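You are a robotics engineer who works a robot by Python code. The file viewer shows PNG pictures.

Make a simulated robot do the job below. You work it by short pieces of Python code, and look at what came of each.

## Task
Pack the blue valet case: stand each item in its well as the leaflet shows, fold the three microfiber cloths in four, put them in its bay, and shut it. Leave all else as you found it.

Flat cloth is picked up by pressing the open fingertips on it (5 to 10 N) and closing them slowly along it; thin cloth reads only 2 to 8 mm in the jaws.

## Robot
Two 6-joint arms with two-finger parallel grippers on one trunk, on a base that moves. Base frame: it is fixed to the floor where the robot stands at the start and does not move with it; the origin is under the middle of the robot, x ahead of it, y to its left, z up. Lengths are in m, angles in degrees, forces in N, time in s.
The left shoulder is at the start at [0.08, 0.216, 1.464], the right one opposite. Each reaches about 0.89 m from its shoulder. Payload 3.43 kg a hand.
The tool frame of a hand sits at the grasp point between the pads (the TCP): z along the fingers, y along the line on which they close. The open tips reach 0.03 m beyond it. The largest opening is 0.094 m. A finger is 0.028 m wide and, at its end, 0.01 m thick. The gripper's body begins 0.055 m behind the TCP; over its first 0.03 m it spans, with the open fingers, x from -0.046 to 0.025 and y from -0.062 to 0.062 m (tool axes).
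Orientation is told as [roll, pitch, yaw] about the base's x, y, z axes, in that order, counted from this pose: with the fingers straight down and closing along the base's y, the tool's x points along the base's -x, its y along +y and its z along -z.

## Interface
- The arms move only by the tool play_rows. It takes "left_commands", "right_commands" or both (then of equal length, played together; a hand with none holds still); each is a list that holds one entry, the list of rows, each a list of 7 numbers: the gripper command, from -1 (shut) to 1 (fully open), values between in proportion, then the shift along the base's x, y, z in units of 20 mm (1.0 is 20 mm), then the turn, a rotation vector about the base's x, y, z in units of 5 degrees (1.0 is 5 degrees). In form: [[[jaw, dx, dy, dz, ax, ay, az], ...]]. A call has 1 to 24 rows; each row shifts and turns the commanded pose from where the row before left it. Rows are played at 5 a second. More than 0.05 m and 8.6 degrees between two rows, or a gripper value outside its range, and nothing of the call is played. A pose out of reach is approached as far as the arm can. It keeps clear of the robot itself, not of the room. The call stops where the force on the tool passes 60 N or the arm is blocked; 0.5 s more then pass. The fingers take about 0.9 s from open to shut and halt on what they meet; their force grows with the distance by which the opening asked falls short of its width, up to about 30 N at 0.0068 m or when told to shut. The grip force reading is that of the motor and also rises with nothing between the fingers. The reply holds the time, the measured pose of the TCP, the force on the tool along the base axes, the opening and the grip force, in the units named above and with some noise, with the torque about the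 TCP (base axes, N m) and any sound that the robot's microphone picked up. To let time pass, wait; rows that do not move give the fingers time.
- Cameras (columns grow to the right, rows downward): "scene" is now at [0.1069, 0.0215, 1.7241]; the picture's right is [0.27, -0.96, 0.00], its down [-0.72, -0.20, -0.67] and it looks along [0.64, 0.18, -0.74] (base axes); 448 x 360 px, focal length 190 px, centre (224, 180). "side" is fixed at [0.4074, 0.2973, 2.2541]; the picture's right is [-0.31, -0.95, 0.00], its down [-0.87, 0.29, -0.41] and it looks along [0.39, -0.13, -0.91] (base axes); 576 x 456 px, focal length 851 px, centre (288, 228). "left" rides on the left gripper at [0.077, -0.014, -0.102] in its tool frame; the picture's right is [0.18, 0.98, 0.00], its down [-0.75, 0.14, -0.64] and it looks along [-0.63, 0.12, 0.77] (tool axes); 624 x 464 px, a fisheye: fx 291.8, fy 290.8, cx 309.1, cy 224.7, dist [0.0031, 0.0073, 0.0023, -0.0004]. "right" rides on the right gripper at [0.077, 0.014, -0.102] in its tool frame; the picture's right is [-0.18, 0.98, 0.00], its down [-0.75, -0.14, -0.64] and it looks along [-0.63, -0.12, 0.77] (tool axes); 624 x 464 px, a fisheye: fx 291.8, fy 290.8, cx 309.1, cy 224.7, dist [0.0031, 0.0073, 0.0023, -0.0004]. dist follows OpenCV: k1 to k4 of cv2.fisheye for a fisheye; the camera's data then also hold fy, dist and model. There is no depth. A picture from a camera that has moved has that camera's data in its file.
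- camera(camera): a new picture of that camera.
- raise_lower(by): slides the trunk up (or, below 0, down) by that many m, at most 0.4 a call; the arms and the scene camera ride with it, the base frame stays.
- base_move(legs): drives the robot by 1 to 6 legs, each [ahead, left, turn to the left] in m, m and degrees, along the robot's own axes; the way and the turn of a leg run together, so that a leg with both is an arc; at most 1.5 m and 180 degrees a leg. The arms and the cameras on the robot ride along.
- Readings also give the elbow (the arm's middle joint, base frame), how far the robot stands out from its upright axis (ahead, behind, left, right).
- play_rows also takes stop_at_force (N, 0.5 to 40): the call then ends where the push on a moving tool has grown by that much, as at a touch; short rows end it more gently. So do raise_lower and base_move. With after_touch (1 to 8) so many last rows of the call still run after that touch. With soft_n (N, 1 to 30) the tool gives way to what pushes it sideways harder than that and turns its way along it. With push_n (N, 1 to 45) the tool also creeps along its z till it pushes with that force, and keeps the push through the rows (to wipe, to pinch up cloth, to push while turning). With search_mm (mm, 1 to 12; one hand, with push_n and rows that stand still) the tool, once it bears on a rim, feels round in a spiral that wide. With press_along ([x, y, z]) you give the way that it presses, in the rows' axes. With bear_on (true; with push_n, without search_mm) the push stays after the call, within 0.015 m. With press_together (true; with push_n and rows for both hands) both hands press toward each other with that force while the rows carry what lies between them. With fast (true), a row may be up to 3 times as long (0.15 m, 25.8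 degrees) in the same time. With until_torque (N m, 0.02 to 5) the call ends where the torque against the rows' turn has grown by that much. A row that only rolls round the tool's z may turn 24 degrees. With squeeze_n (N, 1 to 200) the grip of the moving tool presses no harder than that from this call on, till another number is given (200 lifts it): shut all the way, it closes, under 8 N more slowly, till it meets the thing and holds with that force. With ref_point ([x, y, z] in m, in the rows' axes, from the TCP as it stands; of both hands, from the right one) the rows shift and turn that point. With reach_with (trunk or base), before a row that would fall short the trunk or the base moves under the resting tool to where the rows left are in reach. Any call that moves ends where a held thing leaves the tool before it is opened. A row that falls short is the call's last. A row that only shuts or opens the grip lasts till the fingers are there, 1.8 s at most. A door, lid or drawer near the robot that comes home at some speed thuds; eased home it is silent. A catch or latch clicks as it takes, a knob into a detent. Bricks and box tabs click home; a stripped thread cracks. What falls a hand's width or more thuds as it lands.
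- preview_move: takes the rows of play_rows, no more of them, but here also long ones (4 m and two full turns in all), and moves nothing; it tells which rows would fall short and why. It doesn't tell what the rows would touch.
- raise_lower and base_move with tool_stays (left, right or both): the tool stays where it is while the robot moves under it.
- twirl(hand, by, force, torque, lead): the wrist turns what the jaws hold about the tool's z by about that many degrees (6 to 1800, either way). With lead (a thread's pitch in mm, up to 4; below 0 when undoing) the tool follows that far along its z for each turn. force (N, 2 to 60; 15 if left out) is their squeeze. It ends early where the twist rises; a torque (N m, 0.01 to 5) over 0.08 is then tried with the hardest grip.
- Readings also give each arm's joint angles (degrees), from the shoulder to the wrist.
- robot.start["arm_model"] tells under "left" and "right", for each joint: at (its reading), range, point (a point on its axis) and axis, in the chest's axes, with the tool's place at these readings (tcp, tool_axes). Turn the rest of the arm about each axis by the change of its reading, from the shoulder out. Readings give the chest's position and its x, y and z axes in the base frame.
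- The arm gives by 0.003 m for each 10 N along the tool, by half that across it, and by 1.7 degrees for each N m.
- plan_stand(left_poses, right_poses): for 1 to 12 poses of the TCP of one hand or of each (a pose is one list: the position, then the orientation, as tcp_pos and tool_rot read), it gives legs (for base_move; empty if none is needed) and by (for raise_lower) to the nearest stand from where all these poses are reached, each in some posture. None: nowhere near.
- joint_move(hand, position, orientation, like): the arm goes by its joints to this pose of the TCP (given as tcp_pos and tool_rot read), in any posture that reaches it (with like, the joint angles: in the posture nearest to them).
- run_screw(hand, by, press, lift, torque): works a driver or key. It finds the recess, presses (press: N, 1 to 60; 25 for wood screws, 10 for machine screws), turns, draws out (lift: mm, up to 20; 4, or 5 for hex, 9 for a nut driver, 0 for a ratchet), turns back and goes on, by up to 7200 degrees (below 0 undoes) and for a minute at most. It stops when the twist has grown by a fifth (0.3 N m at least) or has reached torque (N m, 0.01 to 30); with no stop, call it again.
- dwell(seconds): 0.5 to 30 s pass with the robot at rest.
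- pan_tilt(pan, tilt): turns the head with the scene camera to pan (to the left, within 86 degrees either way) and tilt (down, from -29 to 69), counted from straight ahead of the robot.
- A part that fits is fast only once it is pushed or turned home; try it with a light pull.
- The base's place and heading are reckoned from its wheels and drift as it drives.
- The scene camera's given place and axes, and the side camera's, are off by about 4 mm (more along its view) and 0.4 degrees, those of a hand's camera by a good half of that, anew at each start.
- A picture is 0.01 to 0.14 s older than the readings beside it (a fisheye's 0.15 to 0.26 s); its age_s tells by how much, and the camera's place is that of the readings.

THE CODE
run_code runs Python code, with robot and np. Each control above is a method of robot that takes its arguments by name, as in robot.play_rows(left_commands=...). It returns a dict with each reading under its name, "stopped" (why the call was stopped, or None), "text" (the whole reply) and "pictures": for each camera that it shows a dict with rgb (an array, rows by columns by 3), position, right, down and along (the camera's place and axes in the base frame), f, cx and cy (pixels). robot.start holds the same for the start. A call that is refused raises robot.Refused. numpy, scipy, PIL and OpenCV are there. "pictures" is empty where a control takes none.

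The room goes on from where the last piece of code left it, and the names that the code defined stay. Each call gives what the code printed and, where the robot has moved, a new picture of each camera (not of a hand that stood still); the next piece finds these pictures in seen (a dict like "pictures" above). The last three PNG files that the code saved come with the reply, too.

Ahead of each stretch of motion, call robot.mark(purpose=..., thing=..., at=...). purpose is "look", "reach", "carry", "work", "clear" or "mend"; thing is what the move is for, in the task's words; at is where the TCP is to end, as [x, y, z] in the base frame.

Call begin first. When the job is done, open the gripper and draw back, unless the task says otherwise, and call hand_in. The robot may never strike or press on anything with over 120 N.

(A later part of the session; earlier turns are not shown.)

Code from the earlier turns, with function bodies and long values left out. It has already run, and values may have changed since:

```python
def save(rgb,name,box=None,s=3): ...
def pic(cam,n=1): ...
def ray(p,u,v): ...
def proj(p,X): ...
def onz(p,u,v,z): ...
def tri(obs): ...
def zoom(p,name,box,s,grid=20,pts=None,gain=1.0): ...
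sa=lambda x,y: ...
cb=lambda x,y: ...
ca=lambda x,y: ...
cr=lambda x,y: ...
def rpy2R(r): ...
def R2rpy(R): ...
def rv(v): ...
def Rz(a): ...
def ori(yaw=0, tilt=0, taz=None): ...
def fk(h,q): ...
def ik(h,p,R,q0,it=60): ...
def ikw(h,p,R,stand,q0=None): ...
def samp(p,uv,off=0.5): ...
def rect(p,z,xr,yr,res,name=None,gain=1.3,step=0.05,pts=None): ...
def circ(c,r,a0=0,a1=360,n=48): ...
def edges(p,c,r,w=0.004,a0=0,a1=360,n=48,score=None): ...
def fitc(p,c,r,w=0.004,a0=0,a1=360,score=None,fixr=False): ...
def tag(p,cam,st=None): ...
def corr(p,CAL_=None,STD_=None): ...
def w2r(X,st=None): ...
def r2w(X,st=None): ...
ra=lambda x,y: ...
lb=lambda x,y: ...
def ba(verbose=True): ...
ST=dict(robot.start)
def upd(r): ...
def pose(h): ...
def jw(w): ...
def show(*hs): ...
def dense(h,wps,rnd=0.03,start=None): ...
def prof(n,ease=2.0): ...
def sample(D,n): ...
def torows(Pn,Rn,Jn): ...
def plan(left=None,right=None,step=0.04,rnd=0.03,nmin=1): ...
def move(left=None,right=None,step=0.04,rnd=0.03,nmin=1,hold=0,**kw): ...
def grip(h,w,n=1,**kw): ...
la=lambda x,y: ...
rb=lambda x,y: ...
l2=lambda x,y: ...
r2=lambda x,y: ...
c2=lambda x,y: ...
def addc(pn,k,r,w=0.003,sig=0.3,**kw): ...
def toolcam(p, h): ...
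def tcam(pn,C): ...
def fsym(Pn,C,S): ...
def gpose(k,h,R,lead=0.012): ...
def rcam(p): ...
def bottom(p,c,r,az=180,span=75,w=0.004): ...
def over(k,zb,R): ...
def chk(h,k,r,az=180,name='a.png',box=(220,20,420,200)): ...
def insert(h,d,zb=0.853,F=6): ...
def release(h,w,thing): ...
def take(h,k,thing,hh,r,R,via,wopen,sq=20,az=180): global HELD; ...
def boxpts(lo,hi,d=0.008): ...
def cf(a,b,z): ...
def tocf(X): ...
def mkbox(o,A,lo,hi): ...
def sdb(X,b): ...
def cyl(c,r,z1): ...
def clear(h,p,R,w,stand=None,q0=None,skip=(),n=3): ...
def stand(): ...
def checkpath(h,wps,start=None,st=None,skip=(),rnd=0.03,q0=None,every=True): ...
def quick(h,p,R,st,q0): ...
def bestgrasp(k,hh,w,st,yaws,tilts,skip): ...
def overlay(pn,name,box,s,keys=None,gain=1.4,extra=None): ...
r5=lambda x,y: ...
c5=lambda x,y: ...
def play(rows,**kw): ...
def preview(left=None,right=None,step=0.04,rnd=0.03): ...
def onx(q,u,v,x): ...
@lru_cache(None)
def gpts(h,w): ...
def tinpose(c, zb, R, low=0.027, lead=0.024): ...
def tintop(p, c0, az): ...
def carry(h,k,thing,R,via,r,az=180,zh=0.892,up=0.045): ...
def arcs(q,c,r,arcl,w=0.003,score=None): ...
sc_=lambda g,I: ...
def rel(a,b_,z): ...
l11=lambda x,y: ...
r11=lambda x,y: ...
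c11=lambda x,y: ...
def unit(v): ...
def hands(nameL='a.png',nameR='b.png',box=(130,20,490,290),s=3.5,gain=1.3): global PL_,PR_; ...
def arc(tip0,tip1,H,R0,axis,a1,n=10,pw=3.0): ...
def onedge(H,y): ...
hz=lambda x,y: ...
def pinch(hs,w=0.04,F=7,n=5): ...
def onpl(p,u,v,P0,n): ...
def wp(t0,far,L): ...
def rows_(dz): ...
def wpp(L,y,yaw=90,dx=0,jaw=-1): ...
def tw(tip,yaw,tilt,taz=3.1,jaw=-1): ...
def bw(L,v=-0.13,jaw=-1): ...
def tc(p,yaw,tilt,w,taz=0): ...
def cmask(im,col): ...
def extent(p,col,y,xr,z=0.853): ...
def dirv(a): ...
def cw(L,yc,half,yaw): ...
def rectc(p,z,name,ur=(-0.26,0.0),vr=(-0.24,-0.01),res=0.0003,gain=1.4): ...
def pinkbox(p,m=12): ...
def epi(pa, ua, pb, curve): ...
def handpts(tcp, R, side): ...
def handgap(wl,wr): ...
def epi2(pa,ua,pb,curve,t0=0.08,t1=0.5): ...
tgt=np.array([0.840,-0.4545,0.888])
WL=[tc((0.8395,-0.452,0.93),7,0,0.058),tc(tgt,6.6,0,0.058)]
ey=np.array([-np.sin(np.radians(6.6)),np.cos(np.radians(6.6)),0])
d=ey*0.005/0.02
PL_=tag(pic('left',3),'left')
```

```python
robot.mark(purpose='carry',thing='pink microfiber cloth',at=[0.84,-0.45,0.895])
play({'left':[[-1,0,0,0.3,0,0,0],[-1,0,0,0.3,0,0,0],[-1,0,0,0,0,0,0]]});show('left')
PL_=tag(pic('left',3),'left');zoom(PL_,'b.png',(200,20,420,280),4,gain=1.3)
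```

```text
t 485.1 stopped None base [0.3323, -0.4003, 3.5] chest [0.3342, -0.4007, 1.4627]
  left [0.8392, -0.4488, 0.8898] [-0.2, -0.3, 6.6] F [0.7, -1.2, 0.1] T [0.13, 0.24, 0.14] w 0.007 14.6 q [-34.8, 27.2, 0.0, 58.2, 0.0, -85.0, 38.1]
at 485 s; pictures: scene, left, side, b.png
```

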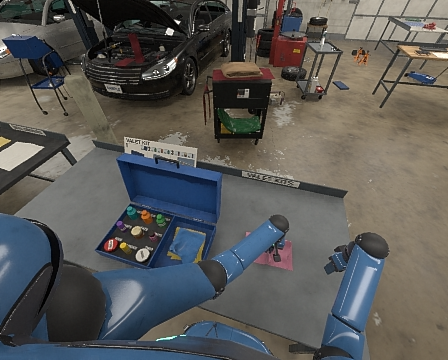

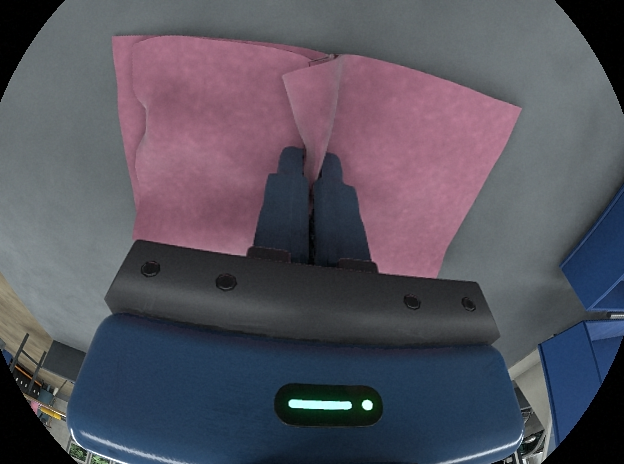

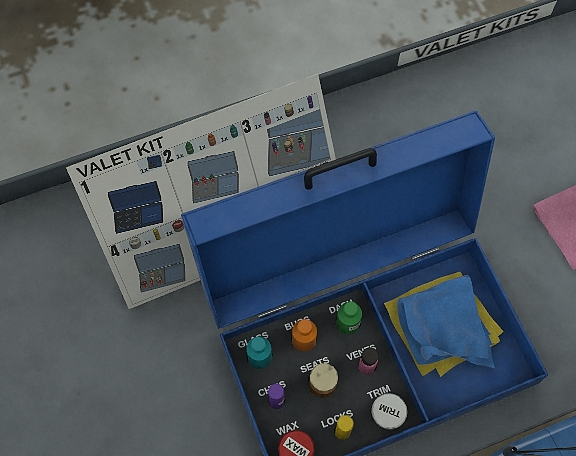

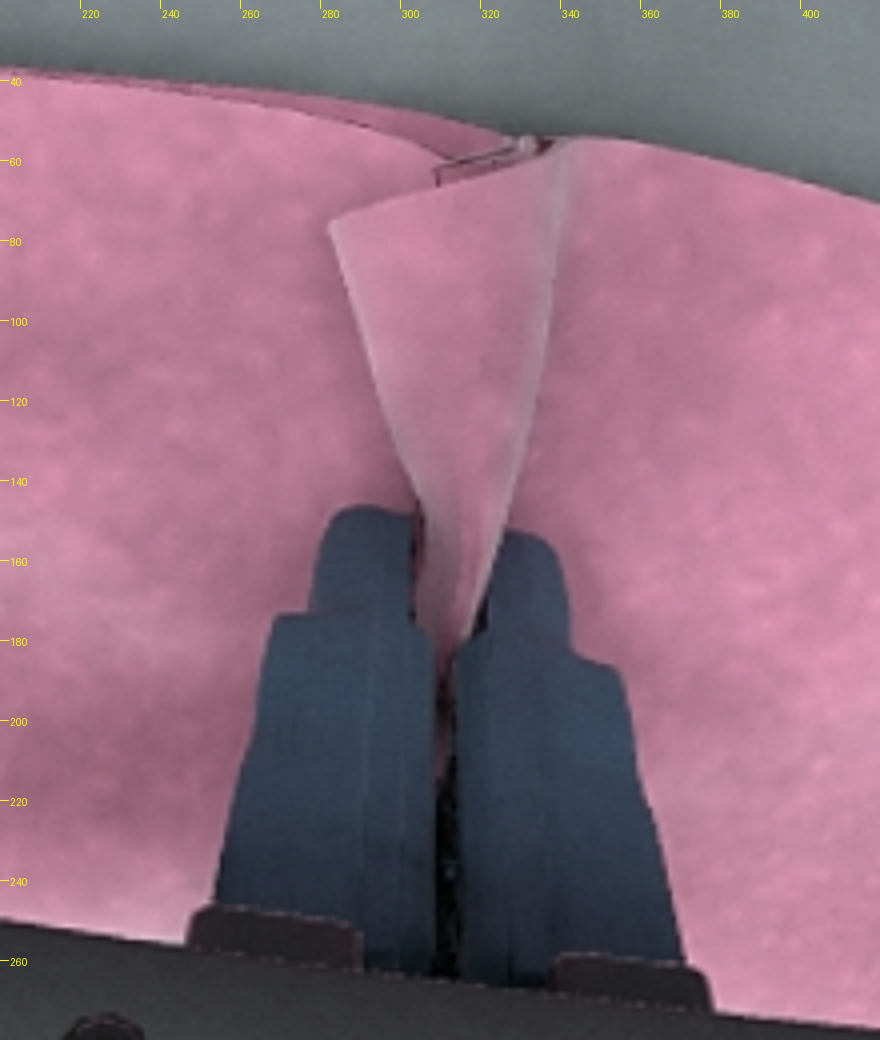

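```python
r=play({'left':[[-1,0,0,0,0,0,0]]*2},squeeze_n=29);show('left')
```

```text
t 485.6 stopped None base [0.3323, -0.4003, 3.5] chest [0.3345, -0.4009, 1.4628]
  left [0.8393, -0.4489, 0.8894] [-0.2, -0.2, 6.6] F [1.4, -1.0, 0.1] T [-0.01, 0.36, 0.1] w 0.007 14.7 q [-34.8, 27.2, 0.0, 58.1, 0.0, -85.0, 38.1]
at 486 s; pictures: scene, side
```

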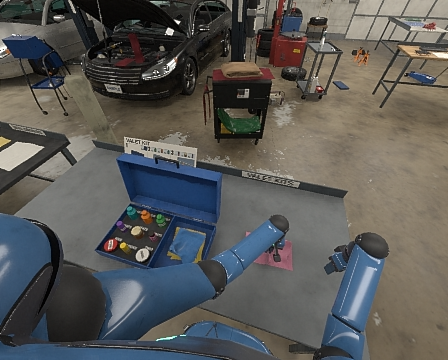

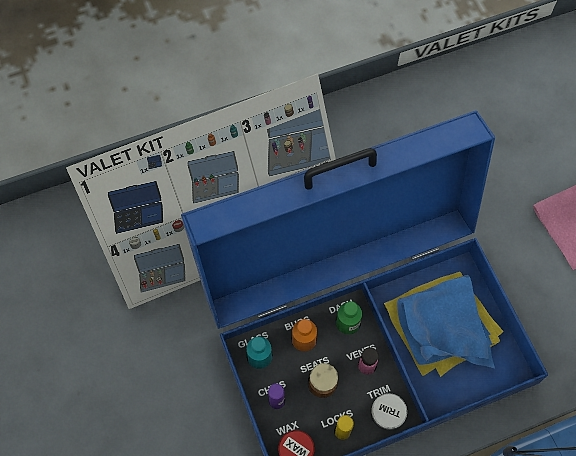

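```python
robot.mark(purpose='mend',thing='pink microfiber cloth',at=[0.8393,-0.4489,0.883])
r=play({'left':[[-1,0,0,-0.33,0,0,0],[jw(0.012),0,0,0,0,0,0],[-1,0,0,0,0,0,0],[-1,0,0,0,0,0,0]]},squeeze_n=200);show('left')
PL_=tag(pic('left',3),'left');zoom(PL_,'b.png',(200,20,420,280),4,gain=1.3)
```

```text
t 491.5 stopped None base [0.3323, -0.4003, 3.5] chest [0.3342, -0.4008, 1.4628]
  left [0.8392, -0.4492, 0.8831] [-0.2, -0.2, 6.6] F [2.6, 2.0, 0.7] T [-0.18, 0.57, -0.04] w 0.007 15.3 q [-34.9, 27.6, 0.0, 56.3, 0.0, -83.6, 38.1]
at 492 s; pictures: scene, left, side, b.png
```

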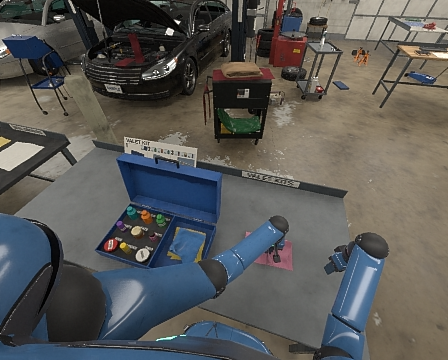

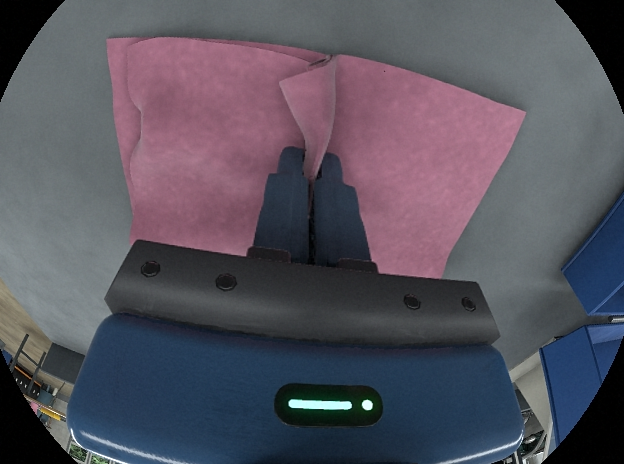

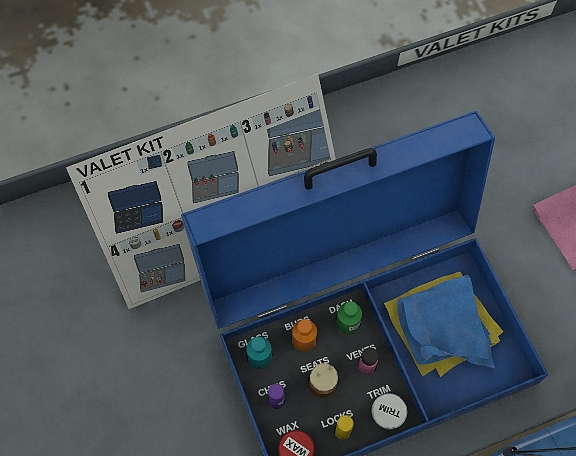

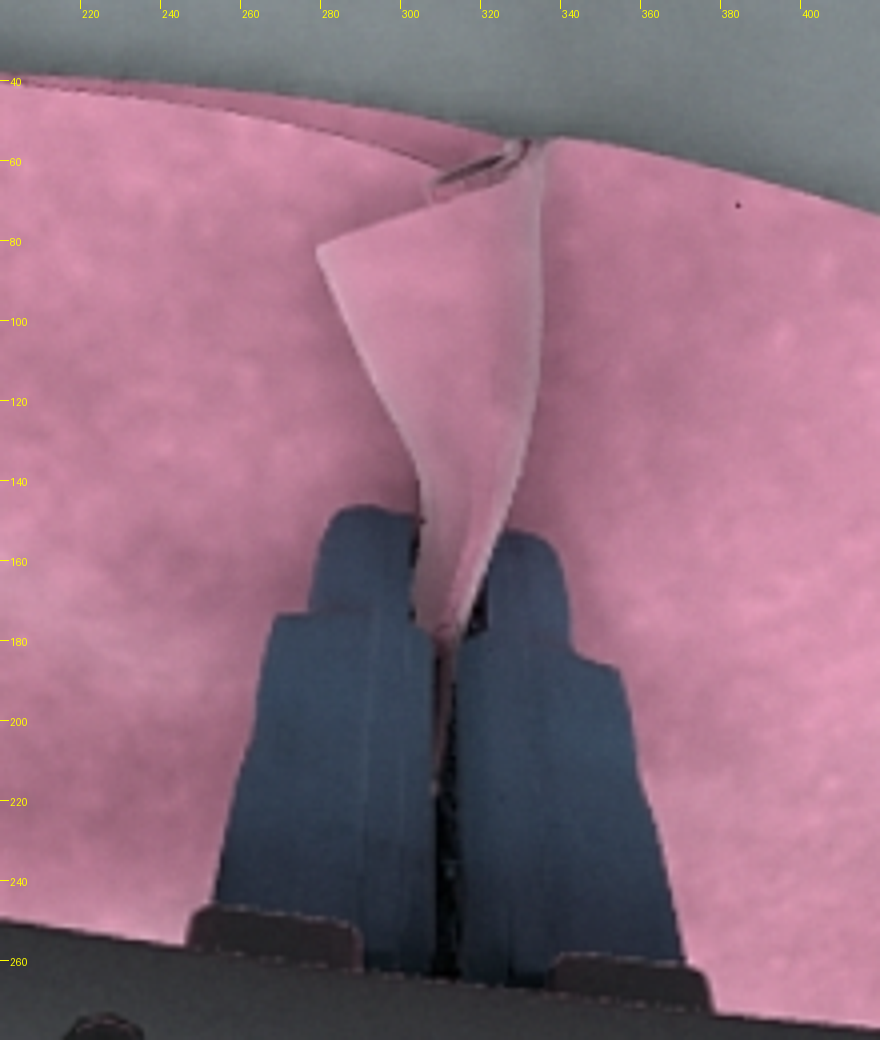

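```python
import time
WL=[tw((0.838,-0.449,0.895),6.6,0),tw((0.828,-0.445,0.95),7,5),tw((0.805,-0.43,1.0),10,12)]
if preview(WL):
    robot.mark(purpose='carry',thing='pink microfiber cloth',at=list(WL[-1][0]))
    move(WL,step=0.02);show('left')
    Q1=tag(pic('right',2),'right');PL_=tag(pic('left',2),'left');zoom(PL_,'a.png',(180,0,440,290),3,gain=1.3)
    time.sleep(2.0)
    Q2=tag(pic('right',2),'right')
    zoom(Q1,'b.png',(400,120,624,400),3.5,gain=1.2);zoom(Q2,'c.png',(400,120,624,400),3.5,gain=1.2)
```

```text
every row is in reach
t 493.8 stopped None base [0.3323, -0.4003, 3.5] chest [0.3342, -0.4008, 1.4628]
  left [0.7987, -0.4302, 1.0292] [-1.3, -11.8, 10.0] F [2.7, -1.2, -0.2] T [0.14, 0.43, 0.25] w 0.007 14.9 q [-38.7, 15.8, 0.0, 100.2, -7.8, -106.6, 42.4]
at 496 s; pictures: scene, left, side, a.png, b.png, c.png
```

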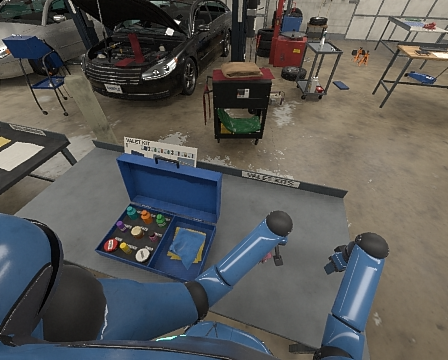

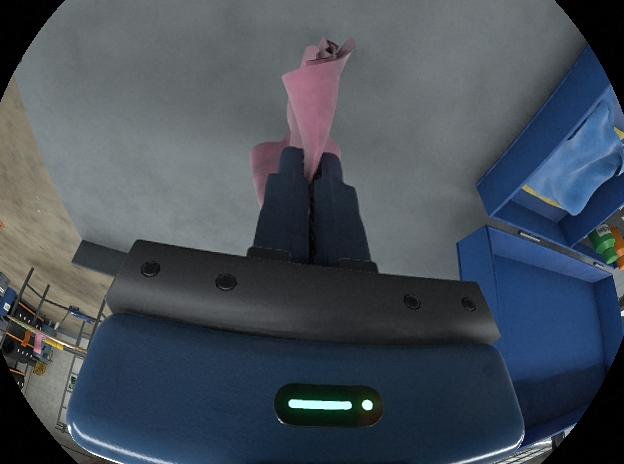

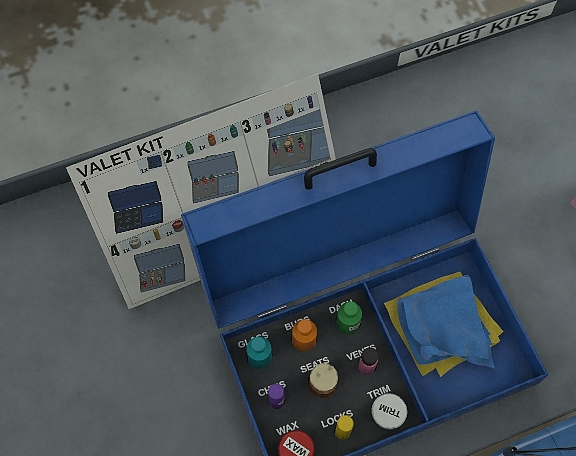

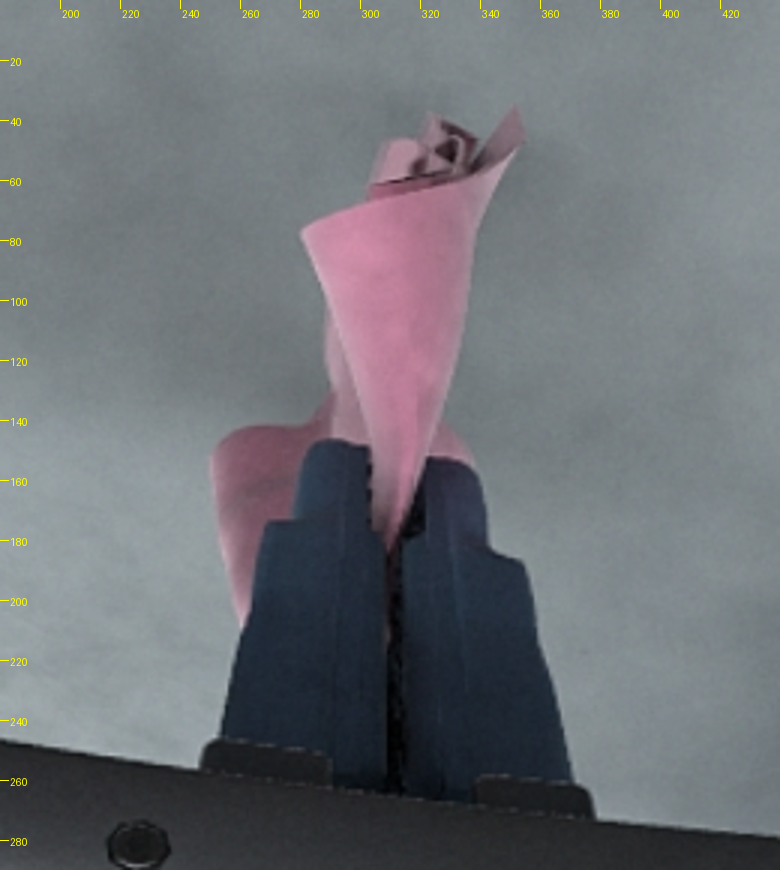

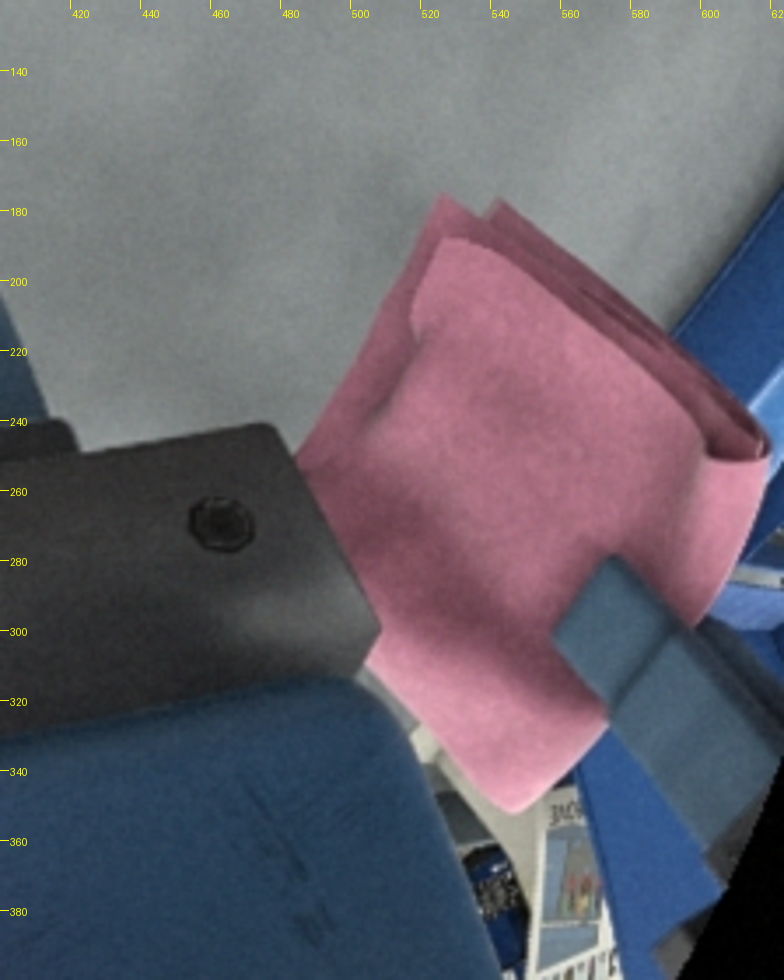

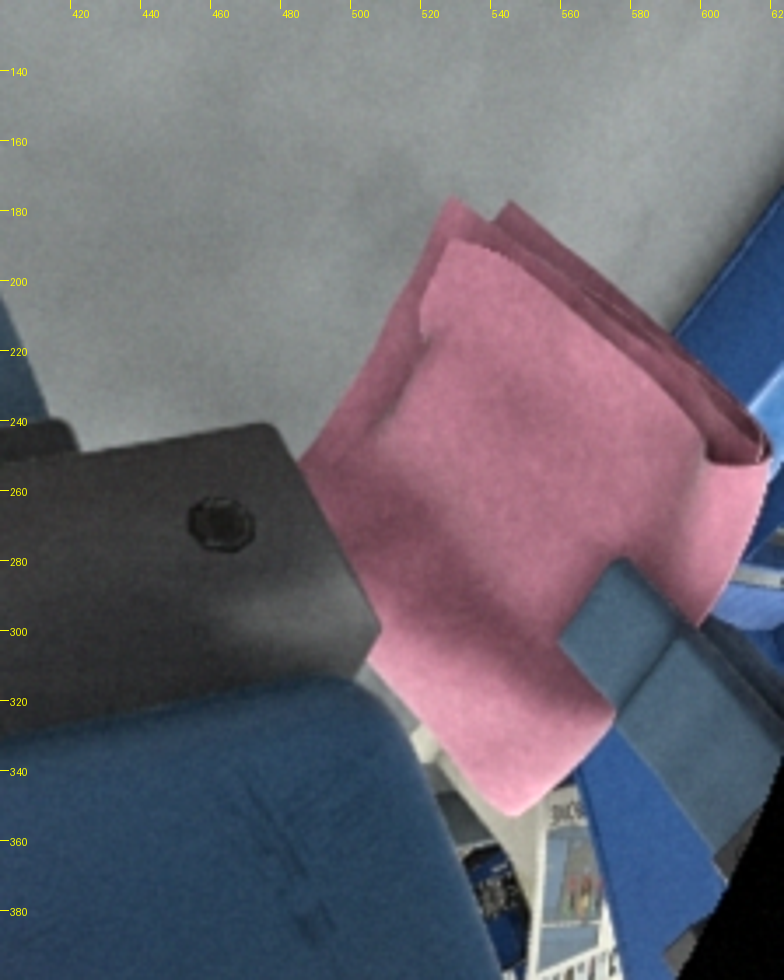

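```python
WL=[tw((0.76,-0.38,1.022),33,17),tw((0.725,-0.305,1.04),62,23),tw(cf(-0.157,-0.22,1.043),88,25),tw(cf(-0.182,-0.138,1.03),93.1,23)]
LAYP=bw([(-0.203,1.0,18),(-0.198,0.982,14),(-0.155,0.965,8),(-0.118,0.938,2),(-0.093,0.911,-5),(-0.082,0.898,-9)],v=-0.135)
ok=preview(WL) and preview(WL+LAYP)
checkpath('left',WL+LAYP,skip=('table',))
if ok:
    robot.mark(purpose='carry',thing='pink microfiber cloth',at=list(LAYP[-1][0]))
    move(WL,step=0.022);show('left')
    PL_=tag(pic('left',2),'left');zoom(PL_,'a.png',(180,0,490,290),3,gain=1.3)
    D0=corr(tag(pic('side',3),'side'));zoom(D0,'d.png',(360,230,576,440),4.5,gain=1.4)
```

```text
every row is in reach
every row is in reach
n 36 max ik err 0.0002 end q [   9.    9.    0.   91.   -1. -109.   81.] max|q6| 109.0 max dq 7.0
   ((0.042, 'body', 'lid'), 36, array([ 0.771, -0.097,  0.928]), array([   9.,    9.,    0.,   91.,   -1., -109.,   81.]), np.float64(0.0002))
   ((0.079, 'fing', 'wallR'), 33, array([ 0.741, -0.098,  0.957]), array([  10.,    0.,    0.,  107.,   -0., -109.,   80.]), np.float64(0.0))
   ((0.084, 'fing', 'wallF'), 28, array([ 0.651, -0.103,  1.009]), array([  17.,  -20.,    0.,  134.,    4., -102.,   74.]), np.float64(0.0))
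   ((0.176, 'upper', 'wallF'), 2, array([ 0.788, -0.419,  1.034]), array([ -39.,   13.,    0.,  104.,   -8., -107.,   47.]), np.float64(0.0002))
t 501.9 stopped None base [0.3323, -0.4003, 3.5] chest [0.3343, -0.4006, 1.4628]
  left [0.6547, -0.1061, 1.0572] [-23.0, -0.1, 93.0] F [1.4, -0.7, -2.1] T [0.04, 0.11, 0.05] w 0.0063 12.6 q [18.6, -22.4, 0.0, 143.5, 7.3, -99.1, 73.6]
at 503 s; pictures: scene, left, side, a.png, d.png
```

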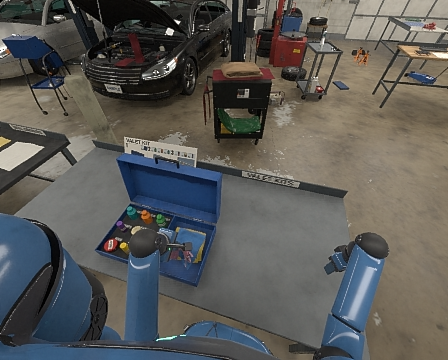

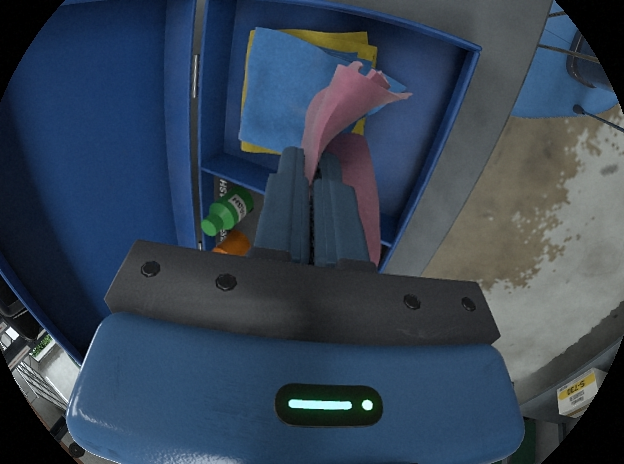

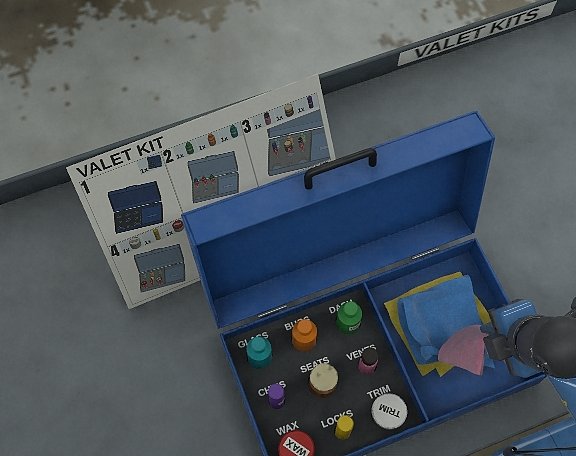

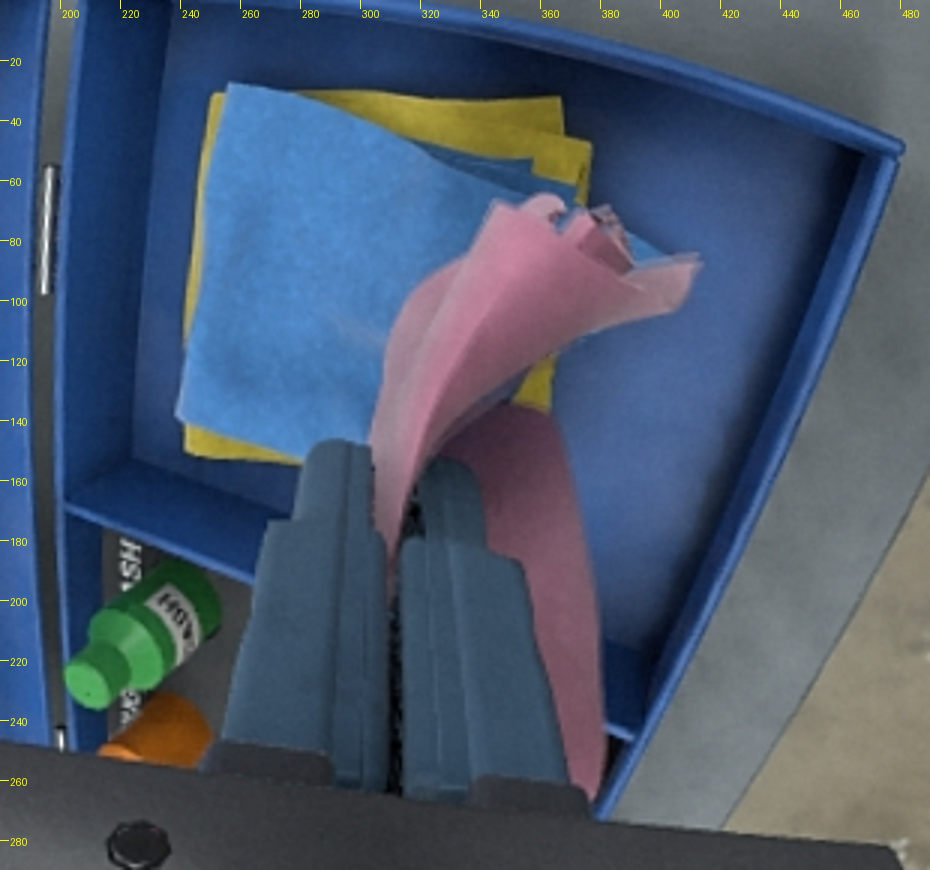

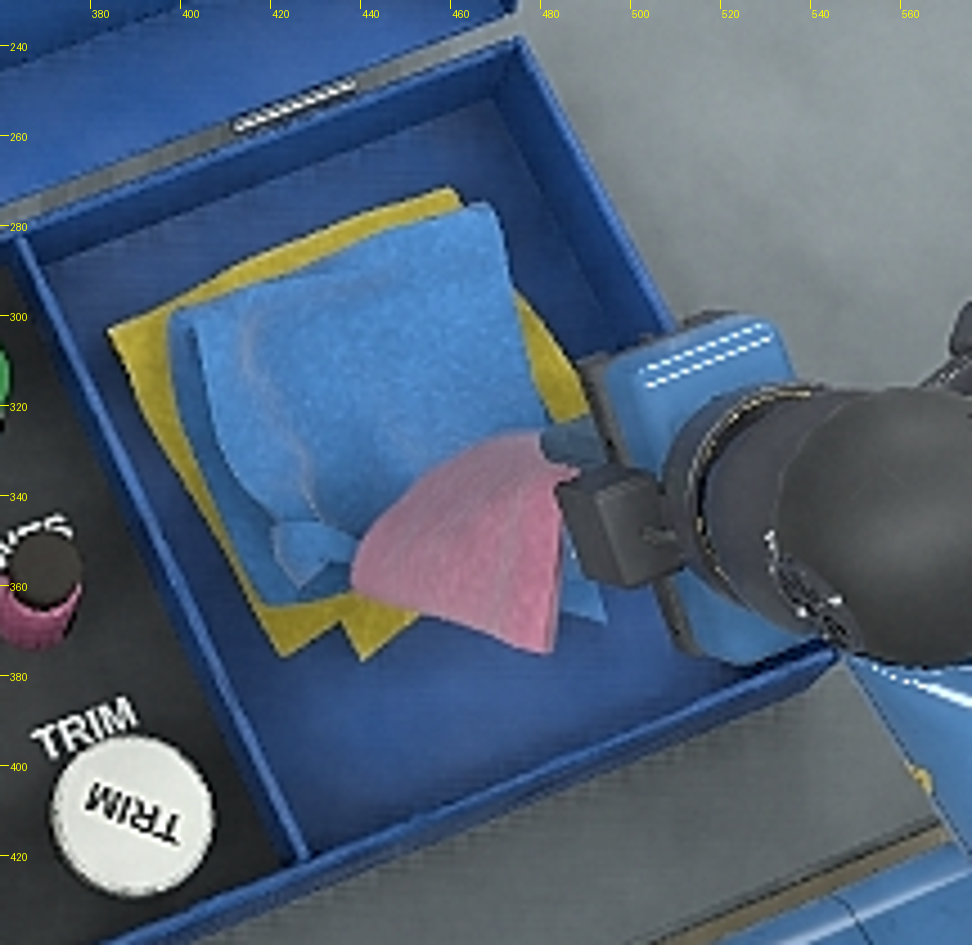

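```python
move(LAYP,step=0.014,rnd=0.015);show('left')
PL_=tag(pic('left',2),'left');zoom(PL_,'a.png',(130,0,624,330),2.2,gain=1.3)
D0=corr(tag(pic('side',3),'side'));zoom(D0,'d.png',(360,230,576,440),4.5,gain=1.4)
```

```text
t 509.9 stopped None base [0.3323, -0.4003, 3.5] chest [0.3343, -0.4006, 1.4628]
  left [0.7704, -0.0968, 0.928] [9.2, 0.1, 93.3] F [1.5, -1.8, 0.0] T [0.3, 0.32, 0.01] w 0.0063 13.2 q [8.7, 8.7, 0.0, 91.6, -1.4, -109.4, 80.8]
at 511 s; pictures: scene, left, side, a.png, d.png
```

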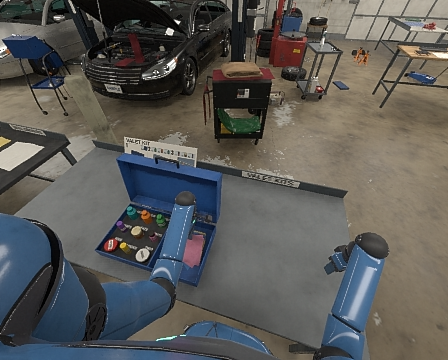

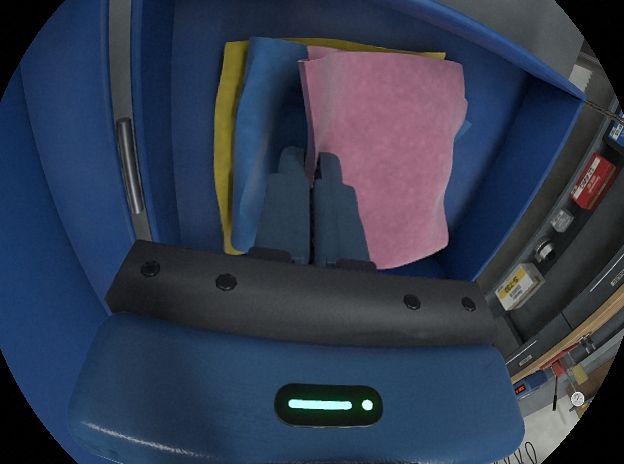

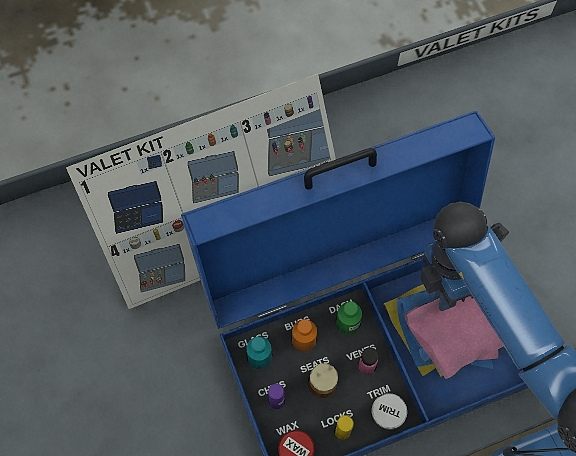

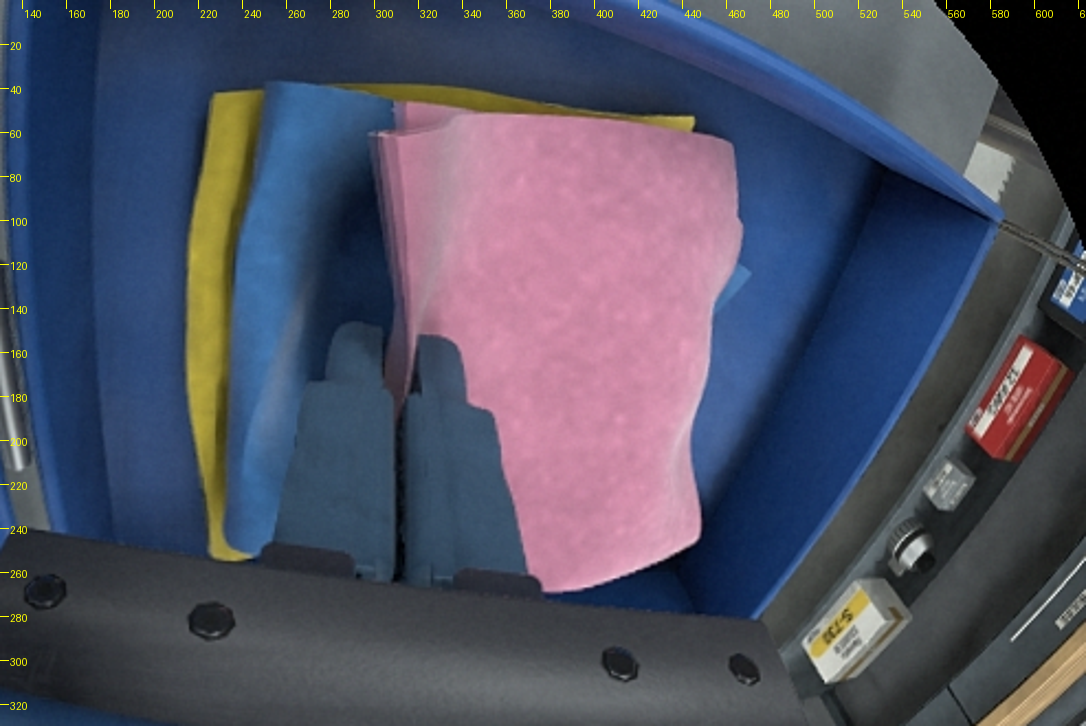

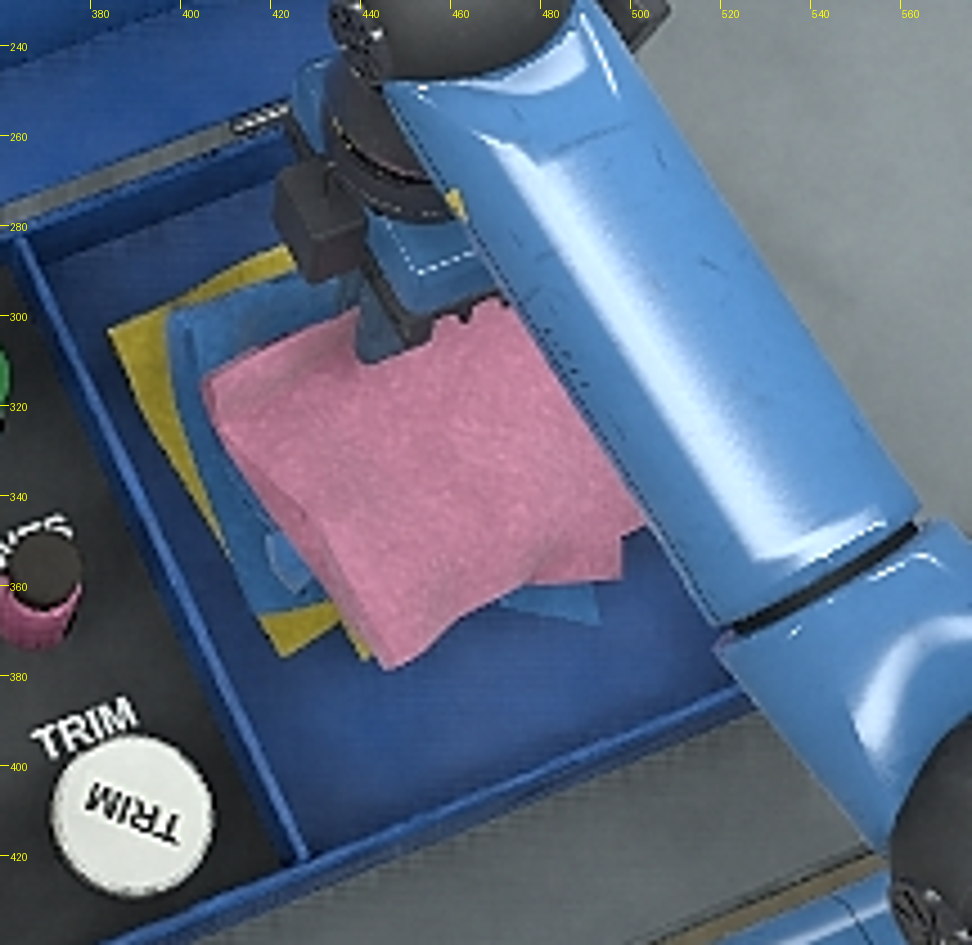

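```python
j=jw(0.02)
WL=[tw(cf(-0.066,-0.135,0.897),93.1,-4,3.1,j),tw(cf(-0.048,-0.135,0.898),93.1,2,3.1,j),tw(cf(-0.043,-0.135,0.905),93.1,4,3.1,j),tw(cf(-0.047,-0.135,0.932),93.1,6,3.1,j),tw(cf(-0.07,-0.15,0.985),93.1,10,3.1,jw(0.03))]
checkpath('left',WL,skip=('table',))
robot.mark(purpose='clear',thing='pink microfiber cloth',at=list(WL[-1][0]))
play({'left':[[j,0,0,0,0,0,0]]})
move(WL,step=0.014,rnd=0.01);show('left')
PL_=tag(pic('left',4),'left');zoom(PL_,'a.png',(180,0,560,300),2.8,gain=1.3)
D0=corr(tag(pic('side',5),'side'));zoom(D0,'d.png',(360,230,576,440),4.5,gain=1.4)
S0=corr(tag(pic('scene',4),'scene'));zoom(S0,'s.png',(150,195,240,290),9,gain=1.2)
```

```text
n 7 max ik err 0.0002 end q [   8.    1.    0.  116.    1. -108.   82.] max|q6| 109.0 max dq 7.0
   ((0.022, 'fing', 'wallB'), 3, array([ 0.8  , -0.095,  0.934]), array([  9.,   7.,   0.,  96.,   1., -99.,  81.]), np.float64(0.0))
   ((0.031, 'body', 'lid'), 2, array([ 0.789, -0.096,  0.927]), array([   9.,    8.,    0.,   93.,   -0., -103.,   81.]), np.float64(0.0))
   ((0.066, 'fing', 'lid'), 6, array([ 0.777, -0.109,  1.007]), array([   8.,    2.,    0.,  114.,    1., -107.,   82.]), np.float64(0.0))
t 514.6 stopped None base [0.3323, -0.4003, 3.5] chest [0.3341, -0.4008, 1.4628]
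  left [0.7738, -0.1122, 1.0145] [-9.8, -0.2, 93.4] F [3.2, 0.5, 1.1] T [-0.05, 0.45, -0.15] w 0.0302 0.0 q [7.7, 1.4, 0.0, 116.4, 1.2, -108.0, 82.8]
at 515 s; pictures: scene, left, side, a.png, d.png, s.png
```

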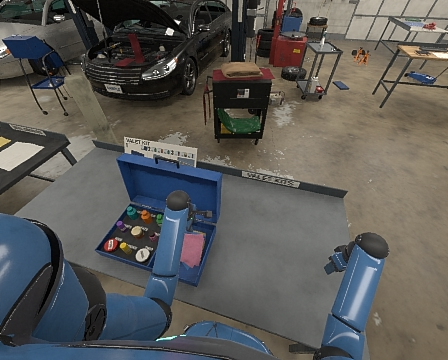

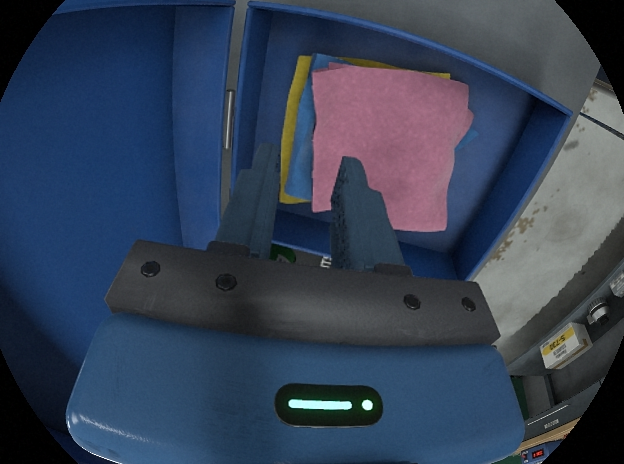

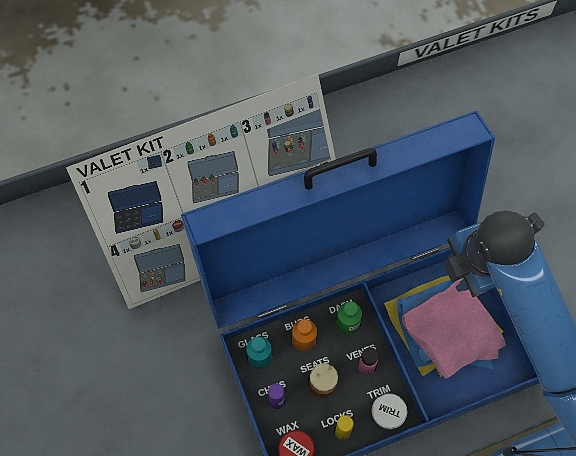

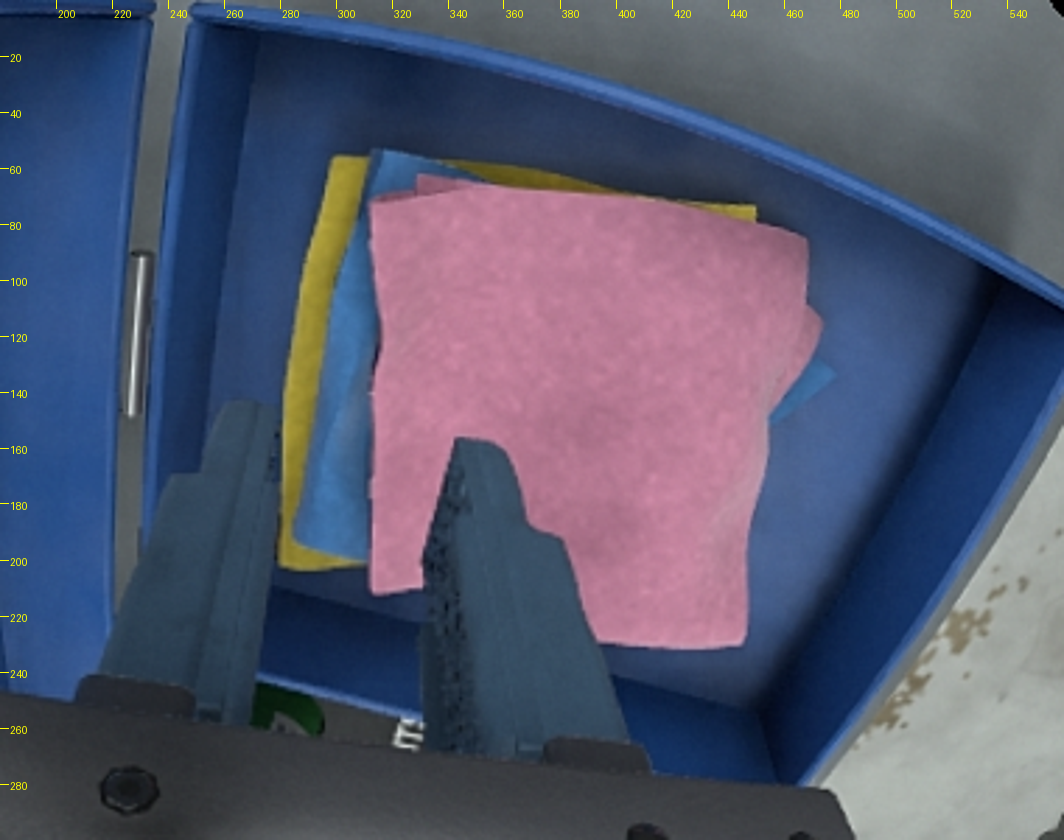

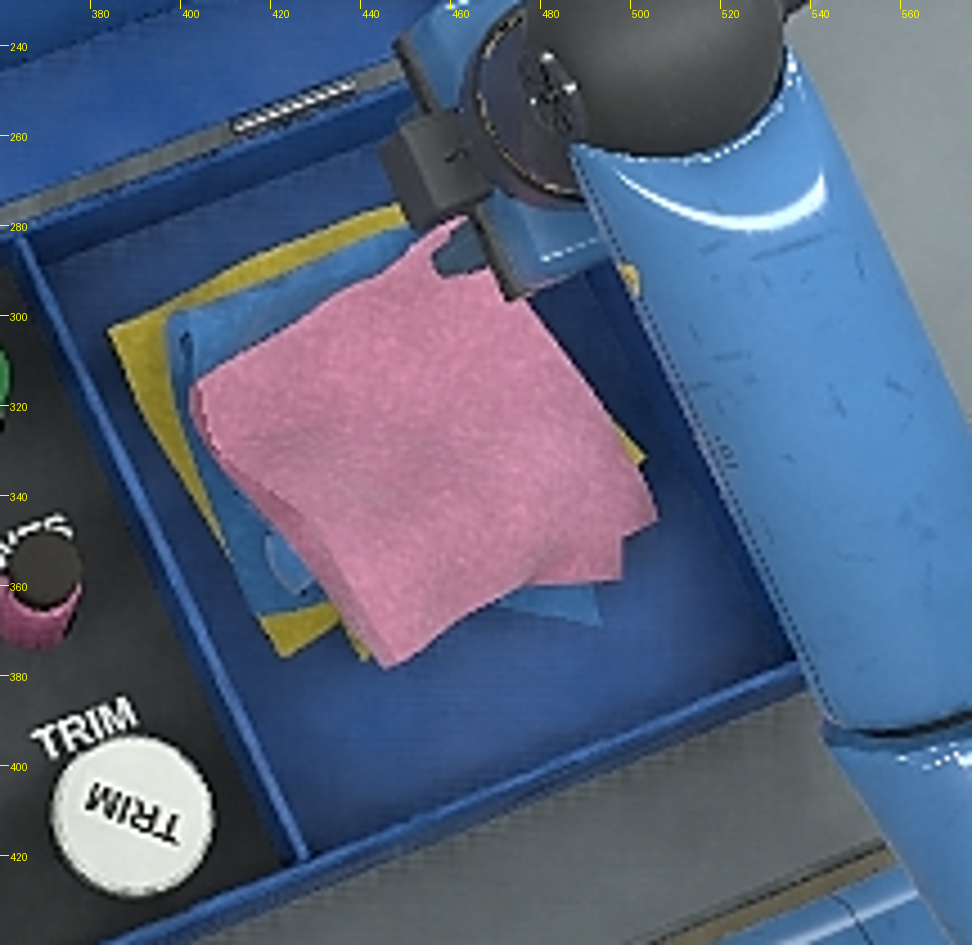

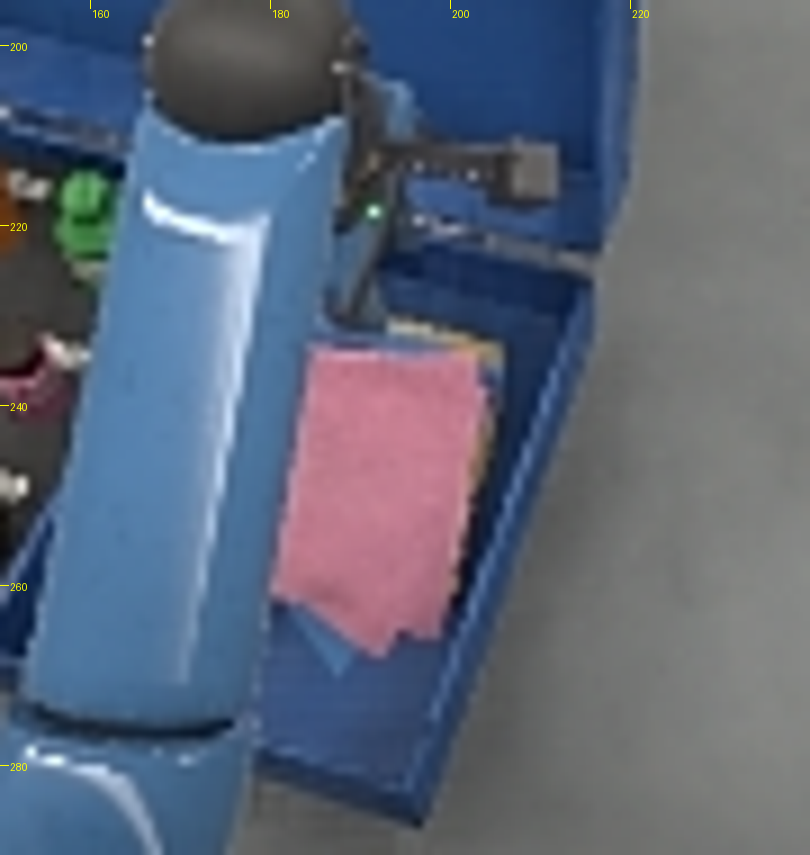

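```python
L=corr(PL_)
for nm,a_,b_ in (('creaseL',(312,212),(403.5,315)),('freeL',(446,228),(446,378)),('freeR',(468,85),(506,345)),('low',(474,116),(498,358.5))):
    X,e=tri([(L,*a_),(D0,*b_)]);print(nm,tocf(X).round(3),e)
print(tocf(onz(L,312,72,0.89)))
D0=corr(tag(pic('side',8),'side'))
zoom(D0,'d.png',(60,70,420,456),3,gain=1.4)
S0=corr(tag(pic('scene',10),'scene'));zoom(S0,'s.png',(85,130,235,295),6.5,gain=1.25)
```

```text
creaseL [-0.078 -0.063  0.899] [array([ 0.5, -0. ]), array([-0.2, -0.2])]
freeL [-0.203 -0.084  0.899] [array([-2.9,  0.7]), array([1.6, 0.9])]
freeR [-0.181 -0.212  0.86 ] [array([-0.5,  0.3]), array([0.3, 0.1])]
low [-0.197 -0.188  0.862] [array([-0.3,  0.1]), array([0.2, 0. ])]
[-0.0513 -0.1873  0.89  ]
at 515 s; pictures: d.png, s.png
```

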